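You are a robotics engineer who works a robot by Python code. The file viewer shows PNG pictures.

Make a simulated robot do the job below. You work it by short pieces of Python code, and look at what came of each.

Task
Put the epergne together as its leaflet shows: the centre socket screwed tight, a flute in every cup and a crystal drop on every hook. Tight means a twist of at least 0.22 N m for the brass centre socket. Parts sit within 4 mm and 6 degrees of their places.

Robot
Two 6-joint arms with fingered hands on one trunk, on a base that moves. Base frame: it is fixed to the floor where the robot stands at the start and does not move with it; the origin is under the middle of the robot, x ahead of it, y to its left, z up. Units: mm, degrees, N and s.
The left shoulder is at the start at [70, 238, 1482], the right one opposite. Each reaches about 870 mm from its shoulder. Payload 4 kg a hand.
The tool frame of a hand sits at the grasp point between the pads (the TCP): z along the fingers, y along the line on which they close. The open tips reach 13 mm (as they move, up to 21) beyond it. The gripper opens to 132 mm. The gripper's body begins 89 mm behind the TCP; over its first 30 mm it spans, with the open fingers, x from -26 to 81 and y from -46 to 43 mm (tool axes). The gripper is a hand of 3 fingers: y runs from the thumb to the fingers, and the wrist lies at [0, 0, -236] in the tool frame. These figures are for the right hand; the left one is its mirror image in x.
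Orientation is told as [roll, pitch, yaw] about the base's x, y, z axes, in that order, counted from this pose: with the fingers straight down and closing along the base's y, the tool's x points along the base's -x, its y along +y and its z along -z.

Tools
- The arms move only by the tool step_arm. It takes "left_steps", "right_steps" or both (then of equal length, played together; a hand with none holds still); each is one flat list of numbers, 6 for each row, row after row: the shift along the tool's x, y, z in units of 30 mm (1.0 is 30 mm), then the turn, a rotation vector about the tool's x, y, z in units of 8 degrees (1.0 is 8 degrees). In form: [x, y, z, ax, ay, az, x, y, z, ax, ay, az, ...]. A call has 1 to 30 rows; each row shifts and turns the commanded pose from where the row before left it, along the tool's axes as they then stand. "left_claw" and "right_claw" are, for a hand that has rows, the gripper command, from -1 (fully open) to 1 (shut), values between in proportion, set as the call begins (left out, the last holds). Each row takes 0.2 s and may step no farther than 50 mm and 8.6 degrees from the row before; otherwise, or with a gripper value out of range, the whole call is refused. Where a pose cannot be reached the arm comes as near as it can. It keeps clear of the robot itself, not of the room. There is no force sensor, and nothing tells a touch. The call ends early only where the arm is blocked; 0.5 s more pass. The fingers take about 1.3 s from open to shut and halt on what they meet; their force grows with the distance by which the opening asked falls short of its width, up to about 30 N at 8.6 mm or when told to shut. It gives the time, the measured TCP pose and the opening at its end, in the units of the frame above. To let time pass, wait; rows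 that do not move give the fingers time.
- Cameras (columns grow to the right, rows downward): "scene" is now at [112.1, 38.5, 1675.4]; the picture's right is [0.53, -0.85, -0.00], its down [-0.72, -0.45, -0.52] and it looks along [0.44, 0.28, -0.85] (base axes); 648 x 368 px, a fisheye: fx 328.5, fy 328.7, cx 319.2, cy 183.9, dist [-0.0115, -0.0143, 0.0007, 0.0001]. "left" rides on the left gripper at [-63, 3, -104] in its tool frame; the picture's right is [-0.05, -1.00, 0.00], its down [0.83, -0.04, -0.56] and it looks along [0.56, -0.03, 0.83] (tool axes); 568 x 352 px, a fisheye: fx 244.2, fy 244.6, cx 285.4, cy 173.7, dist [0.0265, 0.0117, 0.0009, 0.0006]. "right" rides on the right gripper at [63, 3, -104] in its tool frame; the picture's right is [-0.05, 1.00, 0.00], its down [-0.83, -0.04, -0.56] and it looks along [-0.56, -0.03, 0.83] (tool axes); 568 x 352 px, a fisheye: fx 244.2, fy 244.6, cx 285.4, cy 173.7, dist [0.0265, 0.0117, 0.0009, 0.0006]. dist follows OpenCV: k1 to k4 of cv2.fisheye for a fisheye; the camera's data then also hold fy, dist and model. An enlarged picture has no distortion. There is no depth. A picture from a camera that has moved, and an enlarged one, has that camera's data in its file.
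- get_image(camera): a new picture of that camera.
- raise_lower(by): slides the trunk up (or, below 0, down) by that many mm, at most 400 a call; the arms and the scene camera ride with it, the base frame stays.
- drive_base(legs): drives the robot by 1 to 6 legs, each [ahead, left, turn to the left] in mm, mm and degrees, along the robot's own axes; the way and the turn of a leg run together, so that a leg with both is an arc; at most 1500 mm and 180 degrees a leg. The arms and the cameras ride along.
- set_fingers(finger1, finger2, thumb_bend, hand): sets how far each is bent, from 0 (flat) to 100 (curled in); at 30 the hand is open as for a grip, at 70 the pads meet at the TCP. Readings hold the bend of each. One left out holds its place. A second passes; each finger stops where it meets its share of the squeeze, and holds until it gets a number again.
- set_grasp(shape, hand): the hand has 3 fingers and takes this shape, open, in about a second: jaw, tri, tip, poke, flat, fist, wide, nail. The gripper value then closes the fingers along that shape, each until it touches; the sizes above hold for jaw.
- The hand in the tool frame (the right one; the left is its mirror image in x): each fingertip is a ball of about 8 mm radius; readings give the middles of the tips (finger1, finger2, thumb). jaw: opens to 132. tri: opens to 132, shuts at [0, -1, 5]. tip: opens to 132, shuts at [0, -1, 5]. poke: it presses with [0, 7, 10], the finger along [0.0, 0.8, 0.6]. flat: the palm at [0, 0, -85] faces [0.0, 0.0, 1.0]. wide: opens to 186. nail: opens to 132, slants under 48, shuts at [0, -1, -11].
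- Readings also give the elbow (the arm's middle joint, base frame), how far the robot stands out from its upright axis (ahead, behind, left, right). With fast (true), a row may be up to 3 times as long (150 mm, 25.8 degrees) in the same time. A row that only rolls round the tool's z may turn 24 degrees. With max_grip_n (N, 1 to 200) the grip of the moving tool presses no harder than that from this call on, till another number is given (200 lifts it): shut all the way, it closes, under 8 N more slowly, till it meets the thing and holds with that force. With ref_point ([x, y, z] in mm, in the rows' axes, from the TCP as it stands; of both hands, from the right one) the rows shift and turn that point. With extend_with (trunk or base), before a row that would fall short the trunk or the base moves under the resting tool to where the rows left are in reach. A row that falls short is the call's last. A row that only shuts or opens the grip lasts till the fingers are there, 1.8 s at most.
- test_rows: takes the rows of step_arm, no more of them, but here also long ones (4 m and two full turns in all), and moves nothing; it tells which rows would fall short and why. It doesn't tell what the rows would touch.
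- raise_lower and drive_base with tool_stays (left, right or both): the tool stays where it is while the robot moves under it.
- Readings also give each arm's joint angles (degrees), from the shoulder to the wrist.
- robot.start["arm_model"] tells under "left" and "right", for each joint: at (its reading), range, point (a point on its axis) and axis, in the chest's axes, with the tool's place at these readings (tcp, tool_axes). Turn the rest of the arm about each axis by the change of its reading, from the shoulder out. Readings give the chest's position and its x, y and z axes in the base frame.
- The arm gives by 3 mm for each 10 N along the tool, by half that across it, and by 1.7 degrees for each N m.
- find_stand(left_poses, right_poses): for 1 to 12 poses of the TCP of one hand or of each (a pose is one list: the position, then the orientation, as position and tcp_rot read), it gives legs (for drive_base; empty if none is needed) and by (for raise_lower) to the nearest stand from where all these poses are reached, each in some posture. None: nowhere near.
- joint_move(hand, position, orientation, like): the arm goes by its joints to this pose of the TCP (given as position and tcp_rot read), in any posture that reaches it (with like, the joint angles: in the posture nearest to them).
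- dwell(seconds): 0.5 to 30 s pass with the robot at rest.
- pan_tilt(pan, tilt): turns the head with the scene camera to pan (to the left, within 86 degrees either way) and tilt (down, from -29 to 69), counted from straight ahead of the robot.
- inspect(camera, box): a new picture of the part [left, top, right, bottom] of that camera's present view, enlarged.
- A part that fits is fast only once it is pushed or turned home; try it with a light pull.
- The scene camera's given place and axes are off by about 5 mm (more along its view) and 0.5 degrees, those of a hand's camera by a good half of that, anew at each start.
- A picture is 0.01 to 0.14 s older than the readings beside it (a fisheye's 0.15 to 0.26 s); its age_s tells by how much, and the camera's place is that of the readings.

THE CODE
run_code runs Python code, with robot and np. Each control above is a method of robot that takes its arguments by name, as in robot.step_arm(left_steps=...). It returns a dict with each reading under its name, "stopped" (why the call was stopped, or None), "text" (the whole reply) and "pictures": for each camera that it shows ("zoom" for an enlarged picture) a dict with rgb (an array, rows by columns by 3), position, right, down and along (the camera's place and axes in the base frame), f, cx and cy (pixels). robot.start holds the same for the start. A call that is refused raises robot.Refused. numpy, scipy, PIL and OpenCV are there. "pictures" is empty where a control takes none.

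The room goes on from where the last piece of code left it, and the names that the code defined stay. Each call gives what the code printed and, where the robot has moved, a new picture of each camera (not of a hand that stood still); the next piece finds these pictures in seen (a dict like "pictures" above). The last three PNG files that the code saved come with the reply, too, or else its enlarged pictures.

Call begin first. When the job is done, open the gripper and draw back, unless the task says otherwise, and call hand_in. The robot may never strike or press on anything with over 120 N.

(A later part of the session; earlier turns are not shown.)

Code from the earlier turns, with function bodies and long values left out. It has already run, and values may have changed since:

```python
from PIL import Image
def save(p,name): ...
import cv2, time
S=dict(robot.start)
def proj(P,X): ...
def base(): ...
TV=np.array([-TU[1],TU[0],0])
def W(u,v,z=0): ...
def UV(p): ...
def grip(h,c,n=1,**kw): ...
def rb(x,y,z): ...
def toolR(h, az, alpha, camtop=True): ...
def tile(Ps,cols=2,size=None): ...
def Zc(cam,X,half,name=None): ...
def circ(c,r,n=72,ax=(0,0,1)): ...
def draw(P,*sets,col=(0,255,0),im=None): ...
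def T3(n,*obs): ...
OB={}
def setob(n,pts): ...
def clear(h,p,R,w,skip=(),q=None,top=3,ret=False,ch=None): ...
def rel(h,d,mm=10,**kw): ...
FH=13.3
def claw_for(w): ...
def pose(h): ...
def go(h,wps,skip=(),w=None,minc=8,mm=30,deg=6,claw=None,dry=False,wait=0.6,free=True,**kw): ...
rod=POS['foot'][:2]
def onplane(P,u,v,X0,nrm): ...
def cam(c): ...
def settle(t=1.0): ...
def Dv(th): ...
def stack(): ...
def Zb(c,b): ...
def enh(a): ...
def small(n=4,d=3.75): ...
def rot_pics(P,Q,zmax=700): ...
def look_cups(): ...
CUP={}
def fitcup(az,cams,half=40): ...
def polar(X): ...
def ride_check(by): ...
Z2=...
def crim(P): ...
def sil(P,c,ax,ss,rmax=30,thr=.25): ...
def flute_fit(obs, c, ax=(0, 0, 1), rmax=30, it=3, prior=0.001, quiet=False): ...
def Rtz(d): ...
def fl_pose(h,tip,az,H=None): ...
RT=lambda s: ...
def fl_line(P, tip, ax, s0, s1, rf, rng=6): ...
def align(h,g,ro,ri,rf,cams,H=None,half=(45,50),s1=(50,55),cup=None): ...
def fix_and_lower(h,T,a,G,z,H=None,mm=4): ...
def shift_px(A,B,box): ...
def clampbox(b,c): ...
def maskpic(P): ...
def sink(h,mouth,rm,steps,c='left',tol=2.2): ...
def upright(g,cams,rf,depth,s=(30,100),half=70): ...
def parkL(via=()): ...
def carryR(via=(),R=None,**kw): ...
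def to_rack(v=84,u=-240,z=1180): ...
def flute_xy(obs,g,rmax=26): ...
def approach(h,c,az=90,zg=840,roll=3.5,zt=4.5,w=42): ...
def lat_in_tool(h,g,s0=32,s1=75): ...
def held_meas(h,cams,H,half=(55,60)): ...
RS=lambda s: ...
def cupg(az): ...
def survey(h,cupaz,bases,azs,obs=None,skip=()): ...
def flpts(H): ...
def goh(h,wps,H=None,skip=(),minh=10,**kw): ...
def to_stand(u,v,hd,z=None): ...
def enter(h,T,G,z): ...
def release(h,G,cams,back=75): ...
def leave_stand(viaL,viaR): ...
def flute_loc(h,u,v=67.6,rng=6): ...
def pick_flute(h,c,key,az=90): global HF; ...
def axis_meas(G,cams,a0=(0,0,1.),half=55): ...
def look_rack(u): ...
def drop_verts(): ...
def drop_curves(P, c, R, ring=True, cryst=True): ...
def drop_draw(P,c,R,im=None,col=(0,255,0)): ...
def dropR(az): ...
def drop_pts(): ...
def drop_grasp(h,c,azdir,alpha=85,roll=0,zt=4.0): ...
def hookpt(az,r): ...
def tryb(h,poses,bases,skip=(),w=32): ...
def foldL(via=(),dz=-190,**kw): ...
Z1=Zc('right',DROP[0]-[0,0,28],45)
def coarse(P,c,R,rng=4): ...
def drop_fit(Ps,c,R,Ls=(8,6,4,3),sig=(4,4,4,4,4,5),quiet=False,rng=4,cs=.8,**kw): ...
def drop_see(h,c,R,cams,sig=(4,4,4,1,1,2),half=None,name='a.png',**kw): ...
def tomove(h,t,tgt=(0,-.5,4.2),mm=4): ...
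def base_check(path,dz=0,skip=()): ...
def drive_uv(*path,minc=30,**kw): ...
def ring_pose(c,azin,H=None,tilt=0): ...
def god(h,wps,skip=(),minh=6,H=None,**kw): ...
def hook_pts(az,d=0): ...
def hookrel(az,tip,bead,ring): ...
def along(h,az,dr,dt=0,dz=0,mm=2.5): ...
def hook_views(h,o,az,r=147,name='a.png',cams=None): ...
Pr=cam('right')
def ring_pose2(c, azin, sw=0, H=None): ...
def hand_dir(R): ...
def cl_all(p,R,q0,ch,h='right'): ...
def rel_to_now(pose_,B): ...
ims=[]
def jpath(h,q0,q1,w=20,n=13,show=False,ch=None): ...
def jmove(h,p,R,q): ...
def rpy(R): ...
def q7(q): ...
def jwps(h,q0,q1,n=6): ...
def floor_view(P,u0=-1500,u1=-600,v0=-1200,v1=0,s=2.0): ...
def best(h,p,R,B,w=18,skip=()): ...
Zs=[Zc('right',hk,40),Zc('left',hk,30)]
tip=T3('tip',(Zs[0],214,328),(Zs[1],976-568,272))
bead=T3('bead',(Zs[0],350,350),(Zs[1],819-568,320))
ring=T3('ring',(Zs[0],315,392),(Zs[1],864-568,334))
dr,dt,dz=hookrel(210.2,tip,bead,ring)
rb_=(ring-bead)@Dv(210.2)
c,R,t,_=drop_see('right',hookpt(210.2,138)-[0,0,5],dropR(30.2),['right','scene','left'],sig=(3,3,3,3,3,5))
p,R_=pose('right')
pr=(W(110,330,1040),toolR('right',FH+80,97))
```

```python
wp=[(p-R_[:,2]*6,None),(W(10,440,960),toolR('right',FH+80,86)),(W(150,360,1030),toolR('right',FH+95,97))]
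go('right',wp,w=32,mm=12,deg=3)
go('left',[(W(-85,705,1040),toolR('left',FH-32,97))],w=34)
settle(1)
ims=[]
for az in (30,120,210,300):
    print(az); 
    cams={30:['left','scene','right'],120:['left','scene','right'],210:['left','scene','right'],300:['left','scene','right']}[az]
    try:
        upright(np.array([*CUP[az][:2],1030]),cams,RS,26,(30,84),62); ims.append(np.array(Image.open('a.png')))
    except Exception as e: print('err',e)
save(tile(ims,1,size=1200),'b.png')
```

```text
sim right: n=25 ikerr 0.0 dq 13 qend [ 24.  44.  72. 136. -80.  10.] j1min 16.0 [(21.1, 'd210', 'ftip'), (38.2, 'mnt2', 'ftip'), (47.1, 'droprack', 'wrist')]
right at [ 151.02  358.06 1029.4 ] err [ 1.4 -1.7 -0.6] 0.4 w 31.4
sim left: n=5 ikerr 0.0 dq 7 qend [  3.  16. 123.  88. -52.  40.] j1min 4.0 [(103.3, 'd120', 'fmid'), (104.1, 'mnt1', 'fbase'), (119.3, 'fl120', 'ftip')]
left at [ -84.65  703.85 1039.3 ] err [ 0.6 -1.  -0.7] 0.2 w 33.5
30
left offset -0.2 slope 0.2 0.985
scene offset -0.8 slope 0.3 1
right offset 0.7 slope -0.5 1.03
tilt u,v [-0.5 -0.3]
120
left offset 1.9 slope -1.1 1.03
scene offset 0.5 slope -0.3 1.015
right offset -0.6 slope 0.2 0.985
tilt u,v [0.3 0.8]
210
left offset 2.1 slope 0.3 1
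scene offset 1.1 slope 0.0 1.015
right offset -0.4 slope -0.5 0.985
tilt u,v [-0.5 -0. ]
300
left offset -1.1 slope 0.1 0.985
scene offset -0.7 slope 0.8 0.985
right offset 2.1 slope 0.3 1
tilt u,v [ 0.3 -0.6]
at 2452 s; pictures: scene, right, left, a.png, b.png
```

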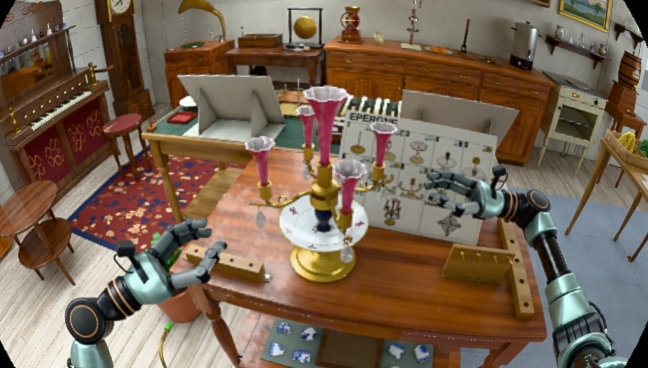

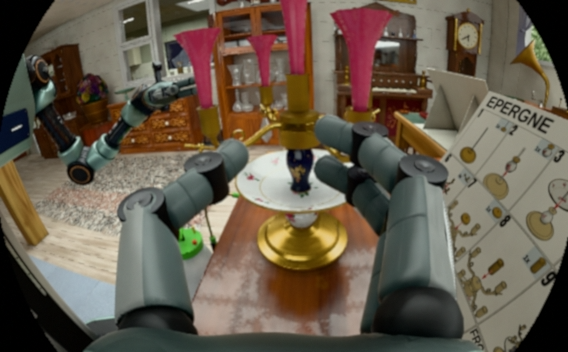

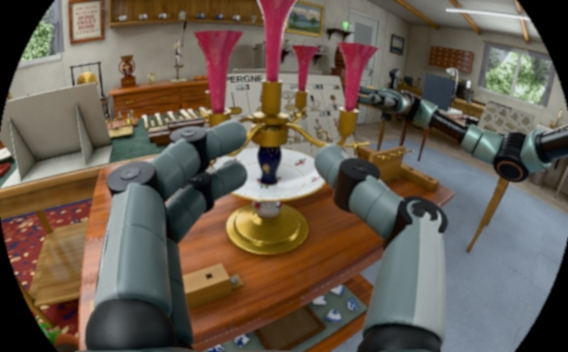

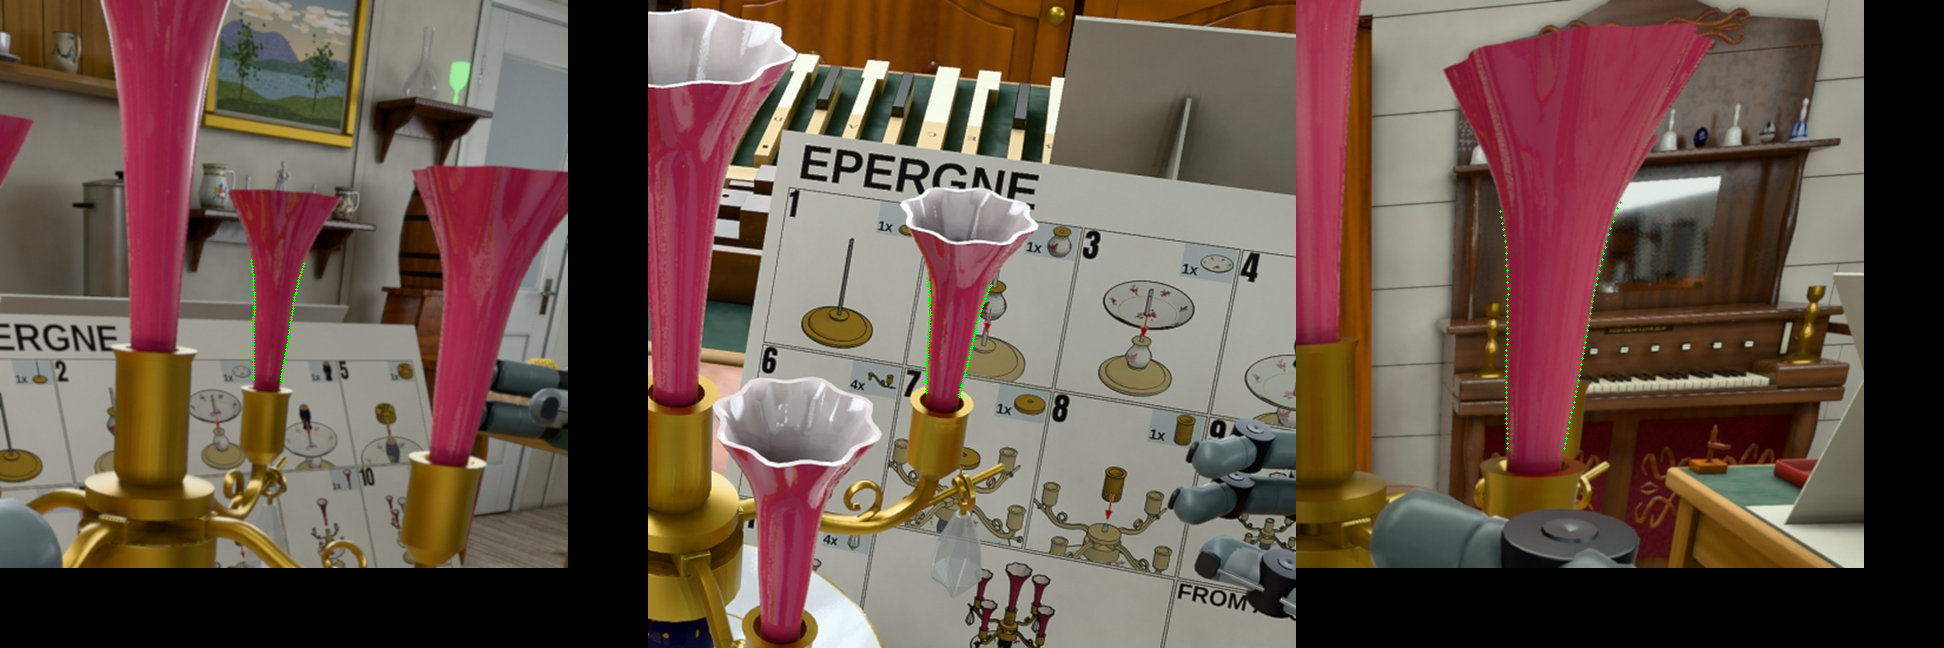

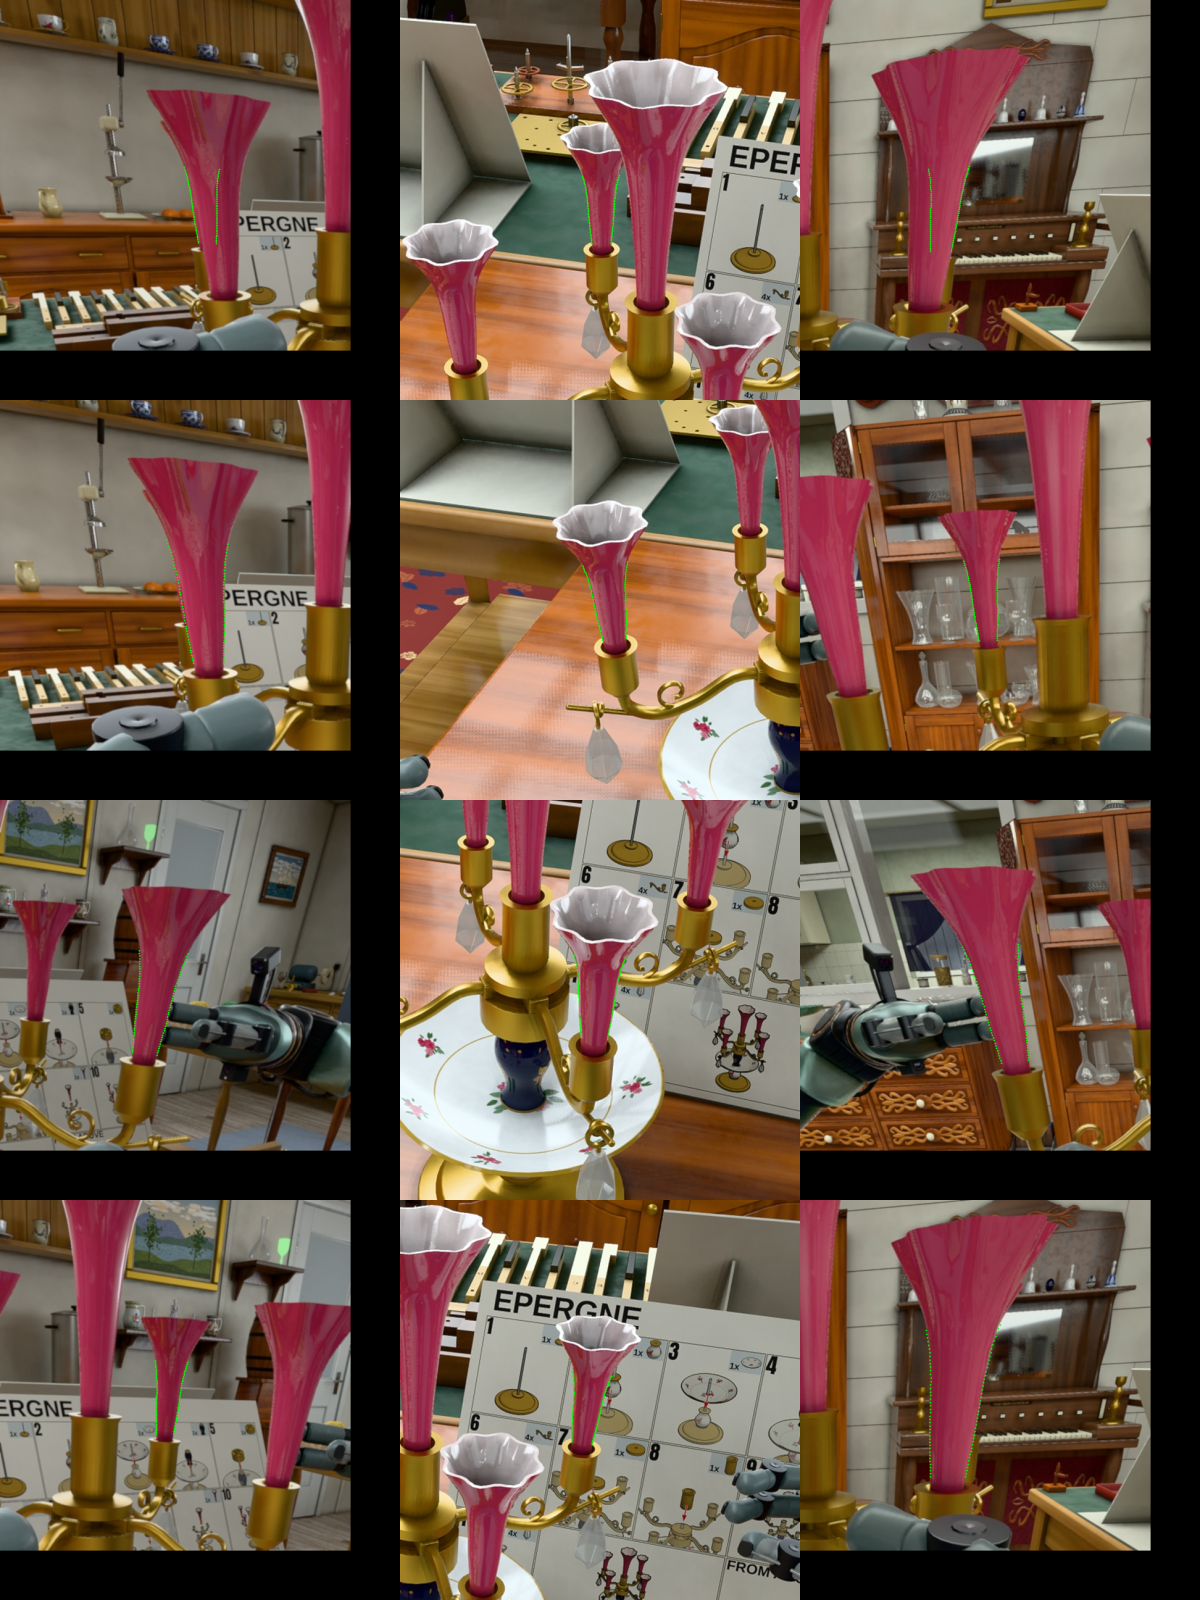

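```python
upright(np.array([*rod,1030+23]),['left','scene','right'],RT,26,(40,120),90)
ims=[]
for cn in ('left','right'):
    Z=Zc(cn,np.array([*rod,1090]),150 if cn=='left' else 140)
    sets=[circ([*CUP[a][:2],1115],26,24,[0,0,1]) for a in (30,120,210,300)]+[circ([*CUP[a][:2],1030],13.5,16,[0,0,1]) for a in (30,120,210,300)]
    ims.append(draw(Z,*sets))
save(tile(ims,2),'b.png')
Z1=Zc('scene',np.array([*rod,985]),235); Z2=Zc('scene',W(310,420,835),75)
save(tile([Z1,Z2],2),'c.png')
```

```text
left offset 1.6 slope -0.7 1
scene offset -0.4 slope 0.1 1.03
right offset -0.1 slope -0.4 1.015
tilt u,v [-0.   0.3]
Traceback (most recent call last):
  File "code439", line 8, in <module>
    Z1=Zc('scene',np.array([*rod,985]),235); Z2=Zc('scene',W(310,420,835),75)
  File "code27", line 6, in Zc
    return fix(zoom_at(cam,X,half,name,P=P),cam)
               ~~~~~~~^^^^^^^^^^^^^^^^^^^^^
  File "code15", line 8, in zoom_at
    return zoom(cam,[u-half,v-half,u+half,v+half],name)
  File "code8", line 3, in zoom
    r=robot.inspect(camera=cam,box=[int(round(b)) for b in box]); P=r['pictures']['zoom']
Refused: -102 is not a number from 0 to 368
at 2452 s; pictures: a.png, b.png
```

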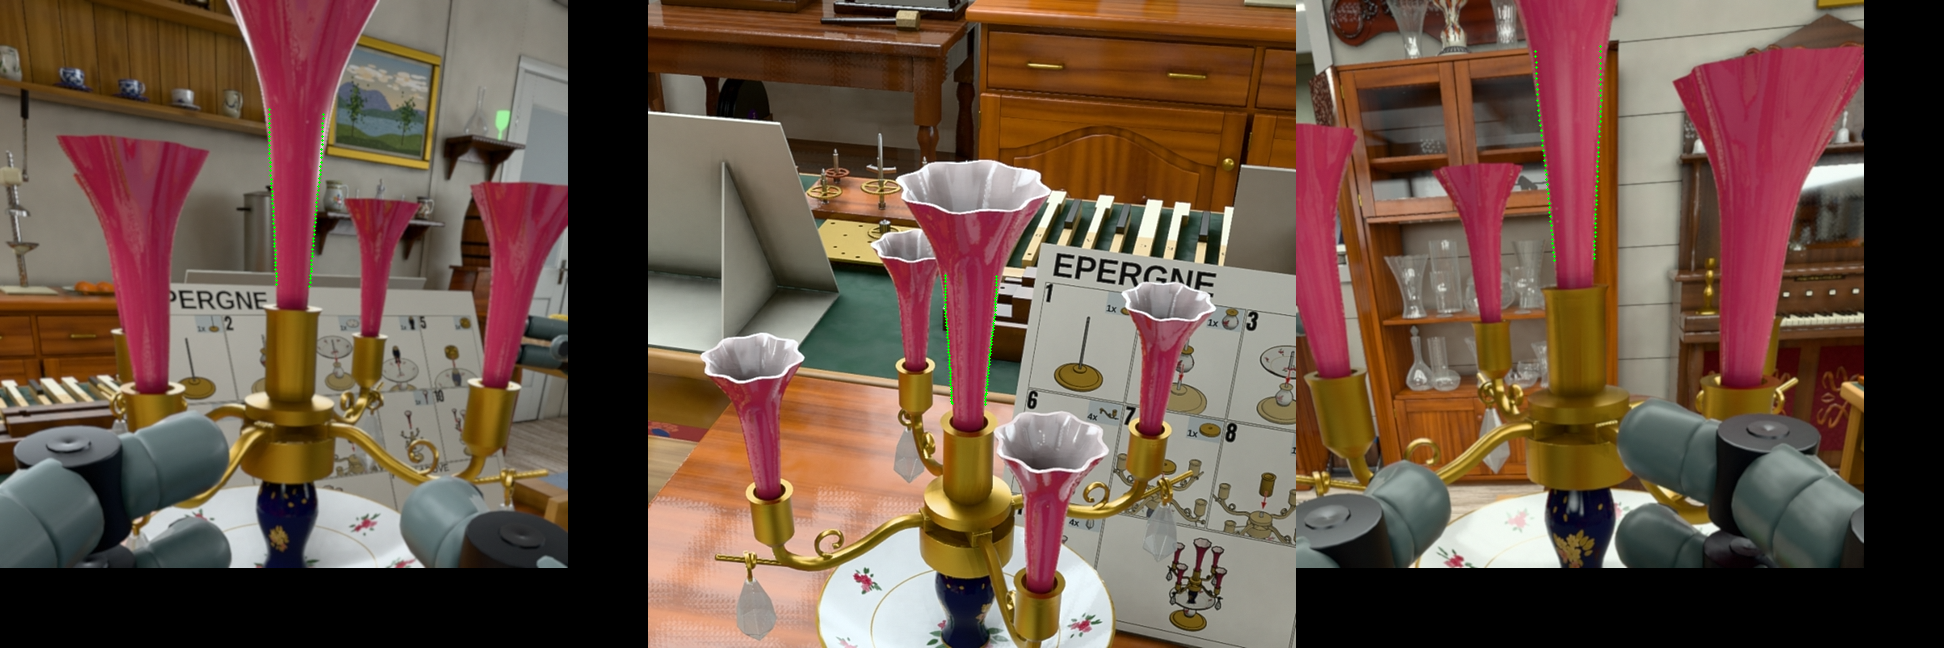

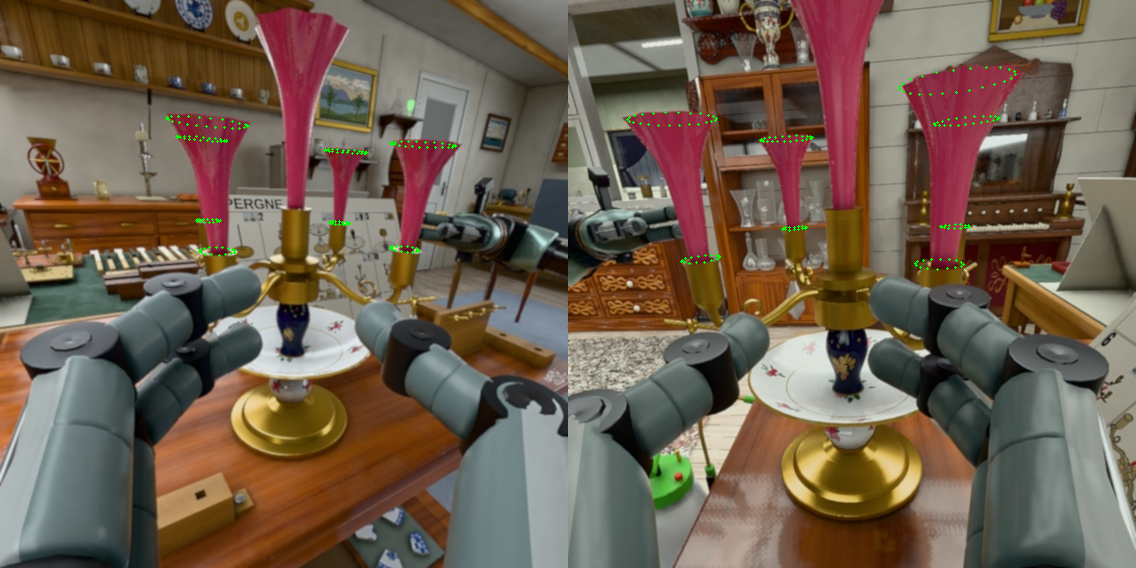

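```python
go('left',[(W(-190,790,1040),toolR('left',FH-30,92))],w=34)
go('right',[(W(110,230,1030),toolR('right',FH+82,92))],w=32,dry=True)
Z1=Zb('scene',[215,80,425,290]); Z2=Zb('scene',[360,165,490,250]); save(tile([Z1,Z2],2),'c.png')
print(S['left_joint angles'],S['right_joint angles'])
```

```text
sim left: n=5 ikerr 23.8 dq 42 qend [-15.  69. 124. 164. -27.  -9.] j1min 15.0 [(153.2, 'mnt1', 'ftip'), (164.4, 'd120', 'ftip'), (166.2, 'fl120', 'ftip')]
Traceback (most recent call last):
  File "code440", line 1, in <module>
    go('left',[(W(-190,790,1040),toolR('left',FH-30,92))],w=34)
    ~~^^^^^^^^^^^^^^^^^^^^^^^^^^^^^^^^^^^^^^^^^^^^^^^^^^^^^^^^^
  File "code57", line 26, in go
    if e>3 or c<minc or dq>35: raise RuntimeError('path refused by my check')
                               ^^^^^^^^^^^^^^^^^^^^^^^^^^^^^^^^^^^^^^^^^^^^^^
RuntimeError: path refused by my check
at 2452 s; pictures: none, as the robot has not moved
```

```python
hd=base()[2]
go('left',[(rb(540,230,1040),toolR('left',hd-60,90))],w=34)
go('right',[(rb(520,-300,1040),toolR('right',hd+55,90))],w=32,dry=True)
go('right',[(W(150,290,1040),toolR('right',FH+88,92))],w=32,dry=True)
Z1=Zb('scene',[215,80,425,290]); Z2=Zb('scene',[360,165,490,250]); save(tile([Z1,Z2],2),'c.png')
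print(S['left_joint angles'],S['right_joint angles'])
```

```text
sim left: n=5 ikerr 0.0 dq 9 qend [  6.  51. 108. 128. -48.  23.] j1min 15.0 [(142.8, 'mnt1', 'ftip'), (155.9, 'd120', 'ftip'), (158.2, 'fl120', 'ftip')]
left at [-122.76  846.03 1041.3 ] err [ 1.  -0.1  1.3] 0.5 w 33.5
sim right: n=3 ikerr 12.3 dq 14 qend [ -7.  73. 104. 164. -43.  -4.] j1min 45.0 [(67.6, 'droprack', 'wrist'), (97.0, 'mnt3', 'ftip'), (104.9, 'fl300', 'ftip')]
sim right: n=3 ikerr 0.0 dq 6 qend [ 11.  62.  79. 151. -72.   5.] j1min 45.0 [(68.9, 'droprack', 'wrist'), (102.0, 'mnt3', 'ftip'), (115.9, 'd300', 'ftip')]
[5.8, 51.5, 0.0, 108.6, 128.3, -47.1, 23.5] [23.4, 44.9, 0.0, 73.2, 136.5, -79.9, 9.8]
at 2454 s; pictures: scene, right, left, c.png
```

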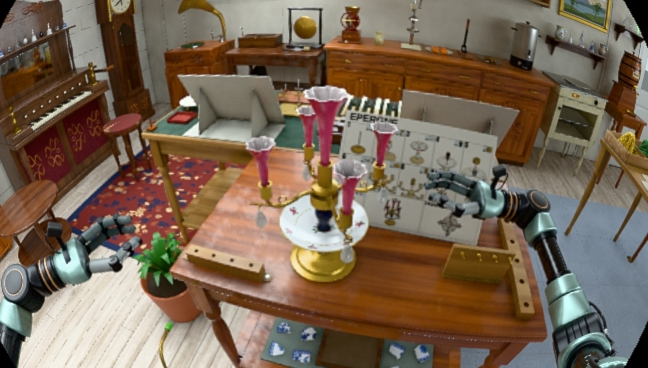

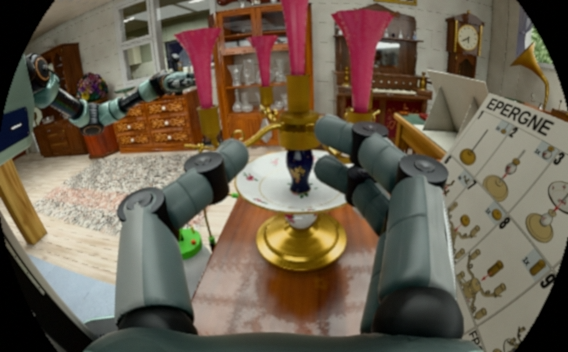

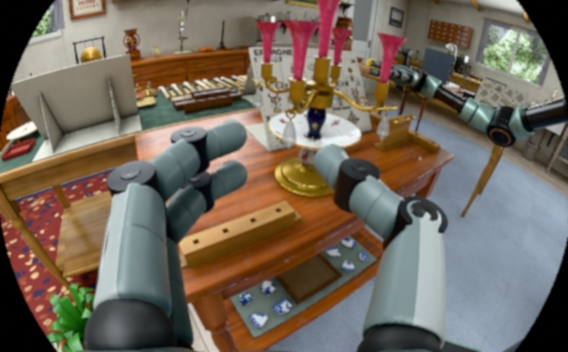

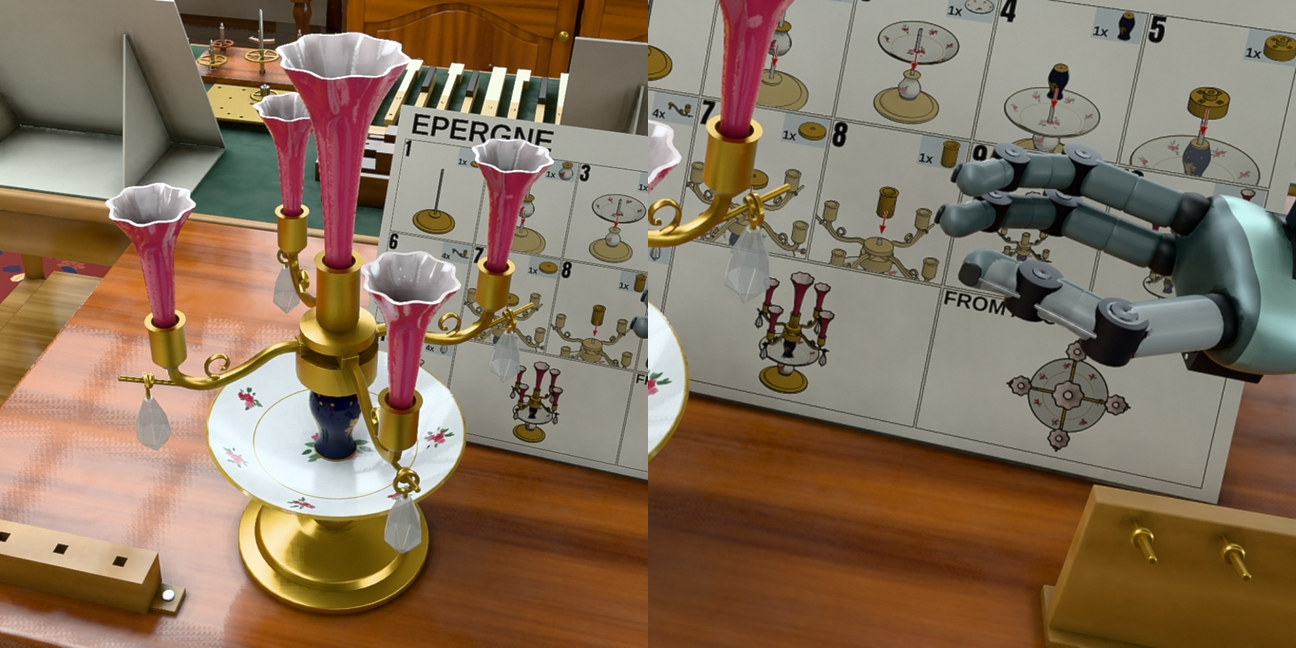

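```python
go('right',[(W(150,290,1040),toolR('right',FH+88,92))],w=32)
hd=base()[2]
for xy,d,al in (((430,250),-90,60),((400,230),-100,65),((380,200),-105,70),((420,260),-95,50),((360,250),-100,45)):
    print(xy,d,al,end=' '); go('left',[(rb(*xy,1000),toolR('left',hd+d,al))],w=34,dry=True)
```

```text
sim right: n=3 ikerr 0.0 dq 6 qend [ 11.  62.  79. 151. -72.   5.] j1min 45.0 [(68.9, 'droprack', 'wrist'), (102.0, 'mnt3', 'ftip'), (115.9, 'd300', 'ftip')]
right at [ 150.26  290.94 1040.2 ] err [0.  1.  0.2] 0.2 w 31.4
(430, 250) -90 60 sim left: n=8 ikerr 0.0 dq 6 qend [ 15.  58. 108. 120. -89.  28.] j1min 52.0 [(231.0, 'mnt1', 'ftip'), (239.8, 'armrack', 'ftip'), (247.6, 'fl120', 'ftip')]
(400, 230) -100 65 sim left: n=8 ikerr 0.0 dq 6 qend [ 15.  52. 107. 122. -96.  25.] j1min 52.0 [(229.8, 'mnt1', 'ftip'), (241.0, 'armrack', 'ftip'), (246.4, 'fl120', 'ftip')]
(380, 200) -105 70 sim left: n=9 ikerr 0.0 dq 6 qend [ 15.  45. 109. 123. -99.  26.] j1min 45.0 [(226.8, 'mnt1', 'ftip'), (240.6, 'armrack', 'ftip'), (243.6, 'fl120', 'ftip')]
(420, 260) -95 50 sim left: n=9 ikerr 0.0 dq 7 qend [  22.   54.  109.  112. -101.   32.] j1min 52.0 [(231.8, 'mnt1', 'ftip'), (240.3, 'armrack', 'ftip'), (247.9, 'fl120', 'ftip')]
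(360, 250) -100 45 sim left: n=10 ikerr 0.0 dq 6 qend [ 11.  71. 121. 121. -90.  28.] j1min 52.0 [(232.7, 'mnt1', 'ftip'), (243.0, 'armrack', 'ftip'), (248.3, 'fl120', 'ftip')]
at 2455 s; pictures: scene, right
```

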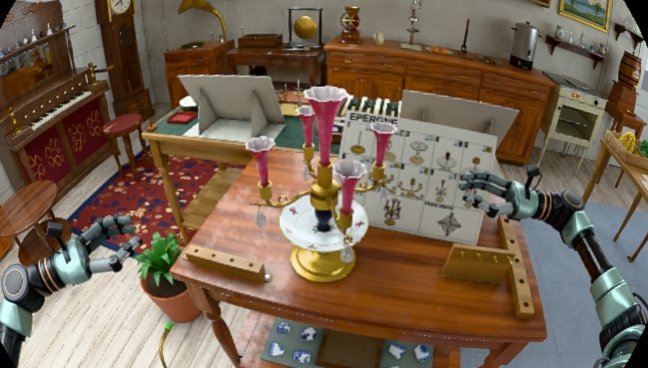

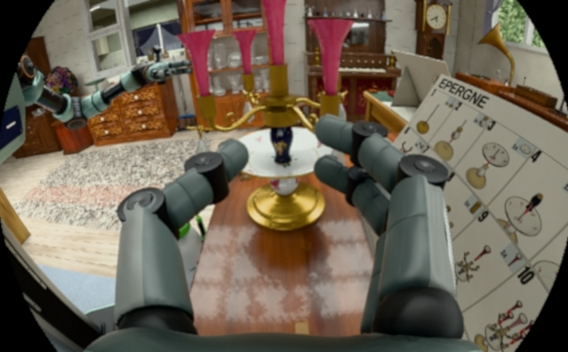

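```python
go('left',[(rb(370,260,1000),toolR('left',hd-108,62))],w=132,claw=-1)
P=cam('left')
b=np.array([*W(-590,385,0)[:2],0]); a=np.radians(13.3+33); ex,ey=np.array([np.cos(a),np.sin(a),0]),np.array([-np.sin(a),np.cos(a),0])
F=np.vstack([np.linspace(b+ex*x0+ey*y0,b+ex*x1+ey*y1,12) for (x0,y0),(x1,y1) in (((-262,-260),(-262,260)),((-262,260),(262,260)),((262,260),(262,-260)),((262,-260),(-262,-260)))])
save(cv2.resize(draw(P,F),None,fx=2,fy=2),'a.png')
```

```text
sim left: n=10 ikerr 0.0 dq 6 qend [  15.   57.  106.  126. -104.   19.] j1min 52.0 [(224.6, 'armrack', 'ftip'), (236.5, 'mnt1', 'ftip'), (252.4, 'table', 'ftip')]
left at [-288.25  798.43  998.8 ] err [ 1.7 -0.5 -1.2] 0.2 w 131.1
at 2459 s; pictures: scene, left, a.png
```

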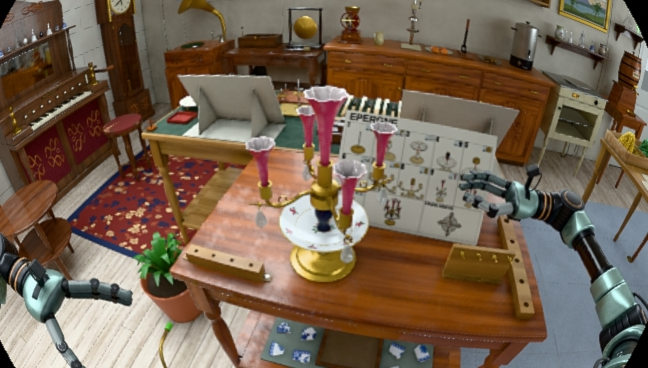

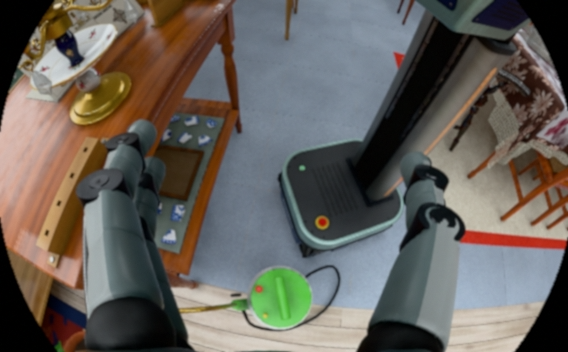

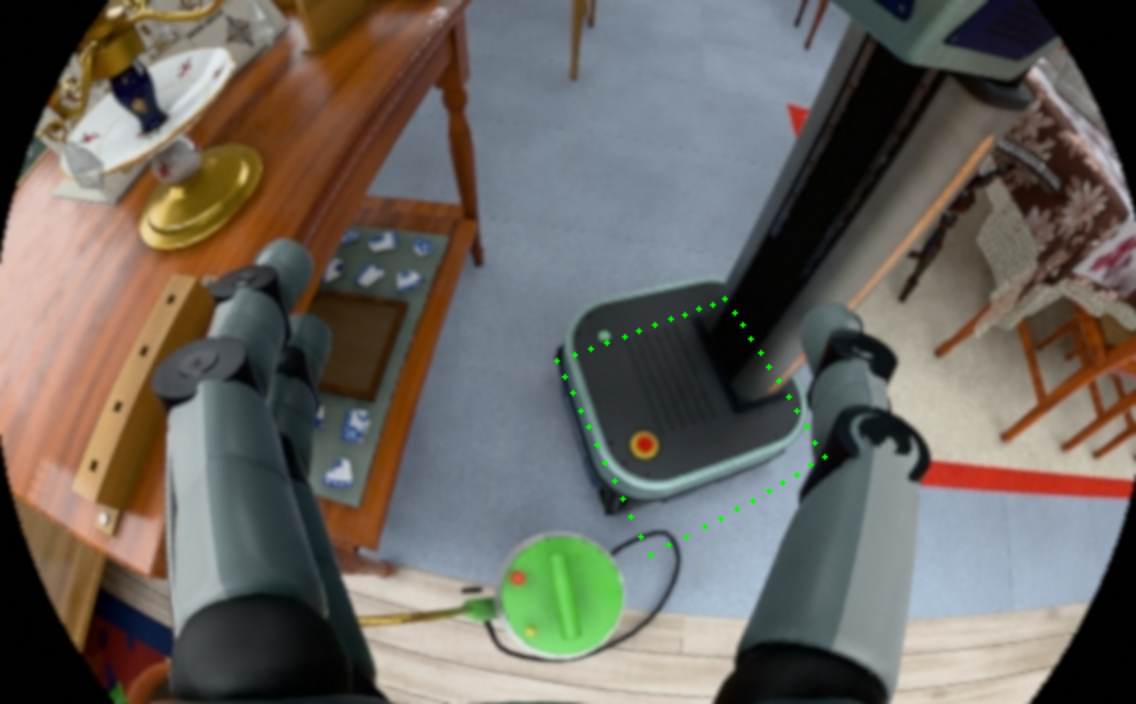

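```python
print([UV(onplane(P,u/2,v/2,np.zeros(3),np.array([0,0,1.]))).round(0) for u,v in ((660,531),(680,560),(612,510))])
Ps=cam('scene'); Pr2=cam('right')
# red valve and handle: now (left camera + right camera) and before the stop (right camera, 2130 s)
Zo=cv2.resize(Pr['rgb'][240:330,60:150],None,fx=6,fy=6,interpolation=cv2.INTER_CUBIC)
SP=OB['sprayer'].data
save(tile([cv2.resize(draw(P,SP[::3],col=(255,0,255)),None,fx=1.5,fy=1.5),cv2.resize(draw(Pr,SP[::3],col=(255,0,255)),None,fx=1.5,fy=1.5)],2),'a.png')
print(proj(Ps,W(-157,917,665)))
save(tile([Zo,Zb('scene',[130,290,200,360])],2),'b.png')
```

```text
[array([-531.,  691.,    0.]), array([-584.,  751.,    0.]), array([-416.,  658.,    0.])]
[161.22 343.19]
at 2459 s; pictures: a.png, b.png
```

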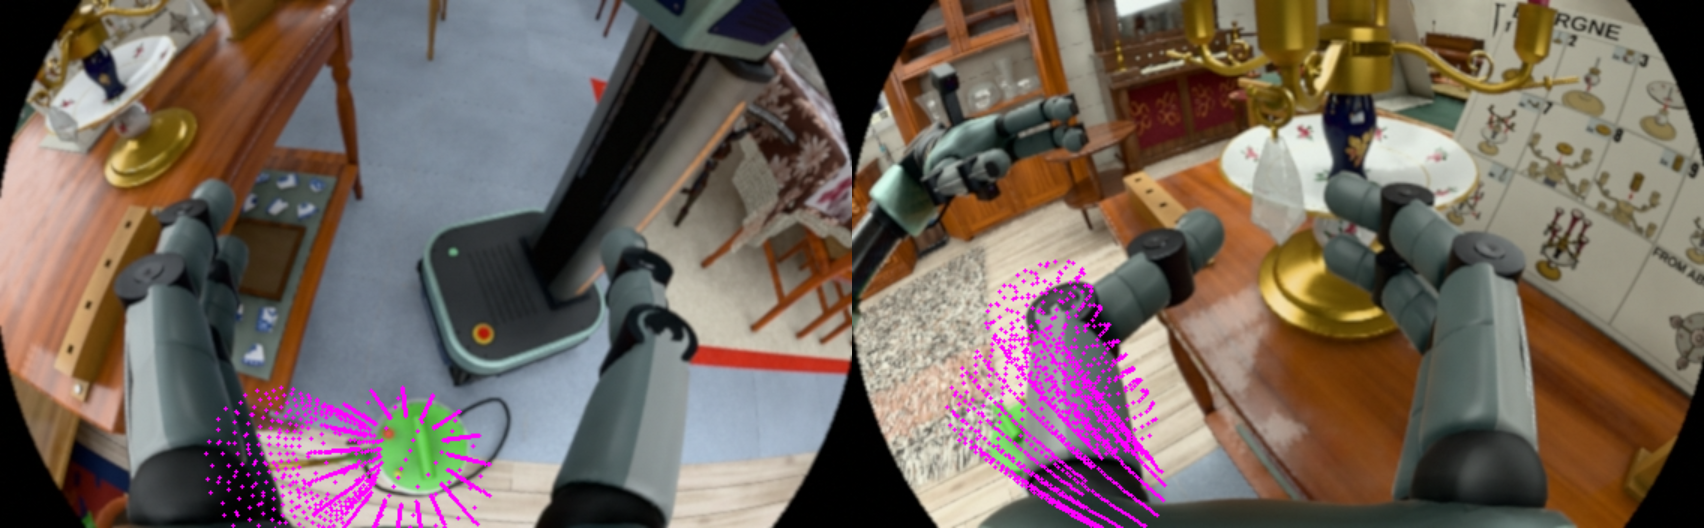

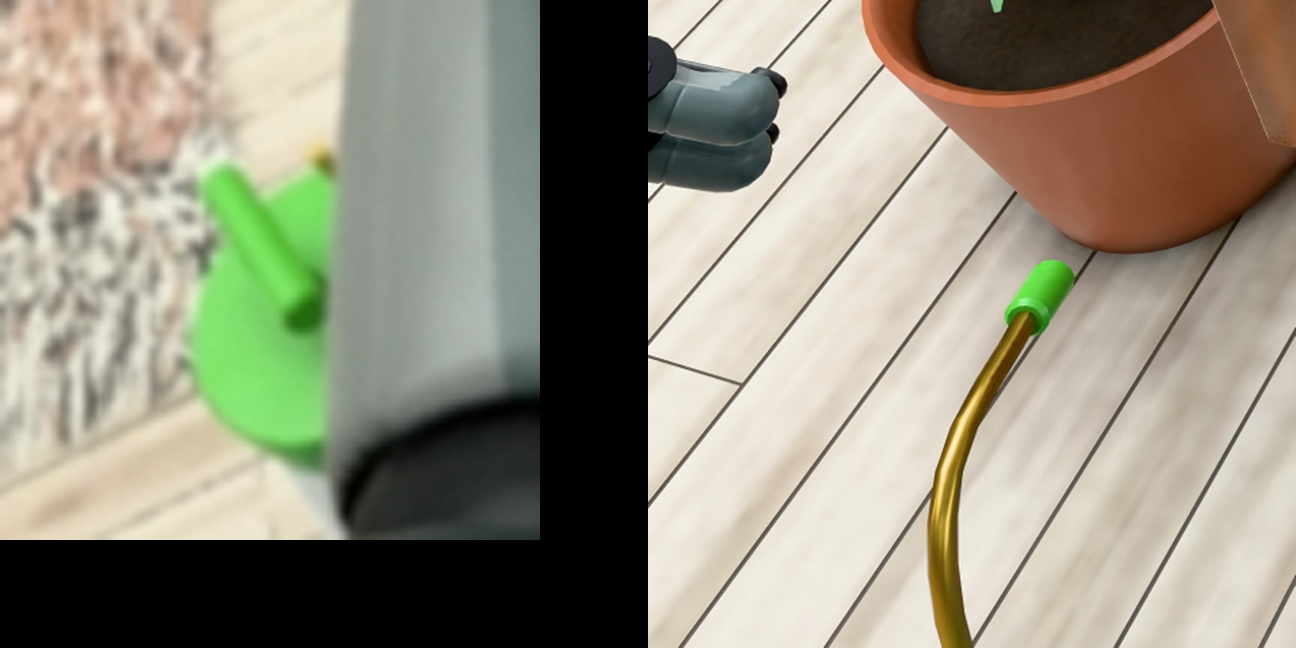

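```python
T3('valve',(Pr,113,265.8),(P,531/2,632/2))
T3('handle far',(Pr,96.3,270.3),(P,571/2,635/2))
T3('handle near',(Pr,110.8,292),(P,558/2,560/2))
print(UV(Pr['position']),UV(P['position']))
Z=Zc('right',W(-300,900,380),25); save(Z,'a.png')
```

```text
valve [-288.55  911.33  502.81] [0.6, 0.6]
handle far [-333.62  905.42  522.46] [0.2, 0.2]
handle near [-305.09  821.64  513.06] [0.5, 0.5]
[ -47.04  394.62 1012.27] [-295.5   859.45 1101.07]
at 2459 s; pictures: a.png
```

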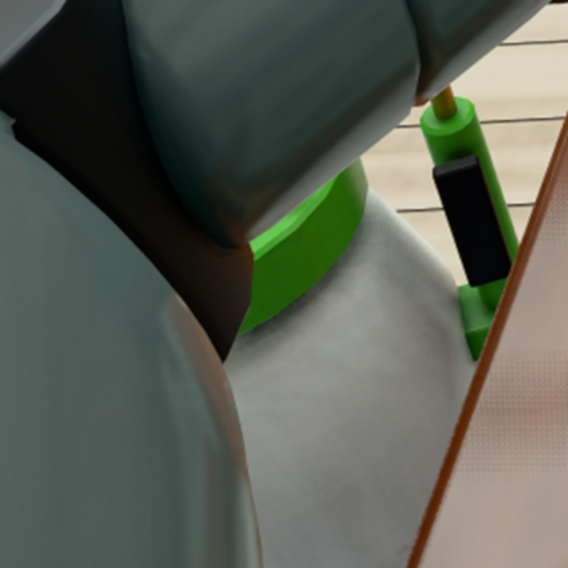

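```python
go('right',[(W(140,255,1060),toolR('right',FH+86,92))],w=132,dry=True)
clear('right',*pose('right'),132,(),np.array(S['right_joint angles'],float))
grip('right',-1,n=6,max_grip_n=200)
settle(5)
clear('right',*pose('right'),132,(),np.array(S['right_joint angles'],float)); clear('left',*pose('left'),132,(),np.array(S['left_joint angles'],float))
Z1=Zb('scene',[215,80,425,290]); save(Z1,'c.png')
Zs=[Zc('scene',hookpt(a,138)-[0,0,22],26) for a in (30.3,120.3,210.2,300.3)]; save(tile(Zs,4,size=420),'a.png')
```

```text
sim right: n=2 ikerr 5.4 dq 8 qend [  3.  72.  79. 164. -71.  -1.] j1min 62.0 [(119.7, 'droprack', 'wrist'), (159.4, 'mnt3', 'ftip'), (170.1, 'leaflet', 'ftip')]
[(102.3, 'droprack', 'wrist'), (138.4, 'mnt3', 'ftip'), (158.6, 'fl300', 'ftip')]
right width 131.4 bend [30.0, 30.0, 30.0] tips [[11.3, 73.7, 5.3], [-12.4, 73.7, 5.2], [0.0, -75.5, 3.8]]
[(102.3, 'droprack', 'wrist'), (138.4, 'mnt3', 'ftip'), (158.6, 'fl300', 'ftip')]
[(287.7, 'mnt1', 'ftip'), (290.3, 'table', 'ftip'), (290.9, 'armrack', 'ftip')]
at 2466 s; pictures: scene, right, c.png, a.png
```

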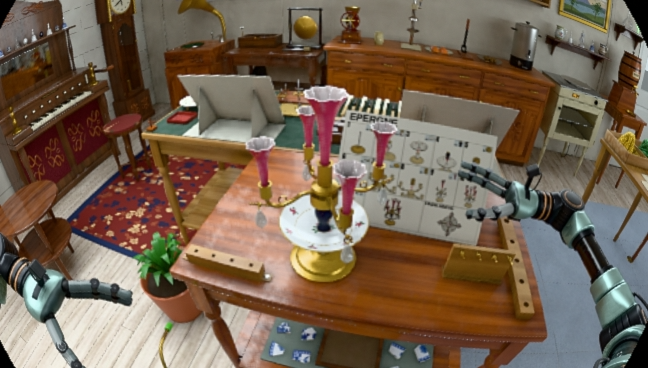

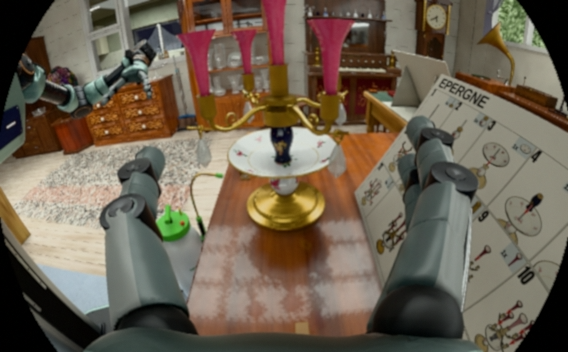

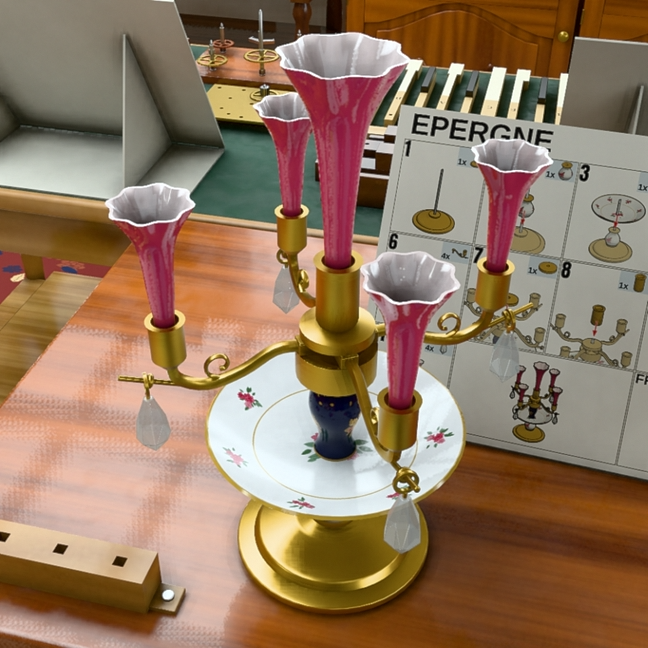

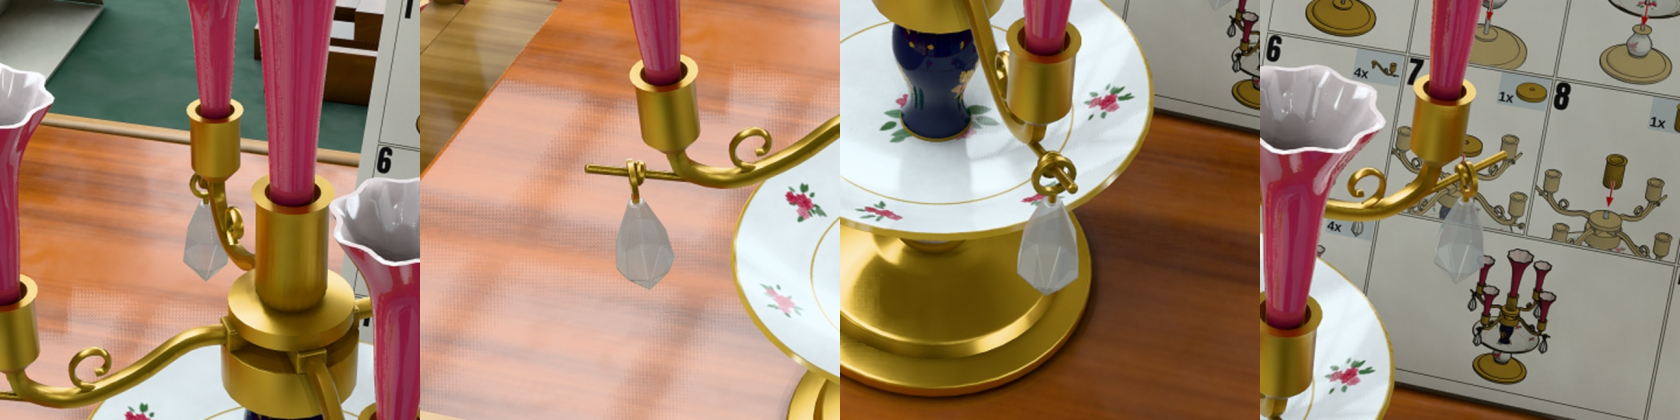

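Request:
hand_in()

```text
Handed in.
```

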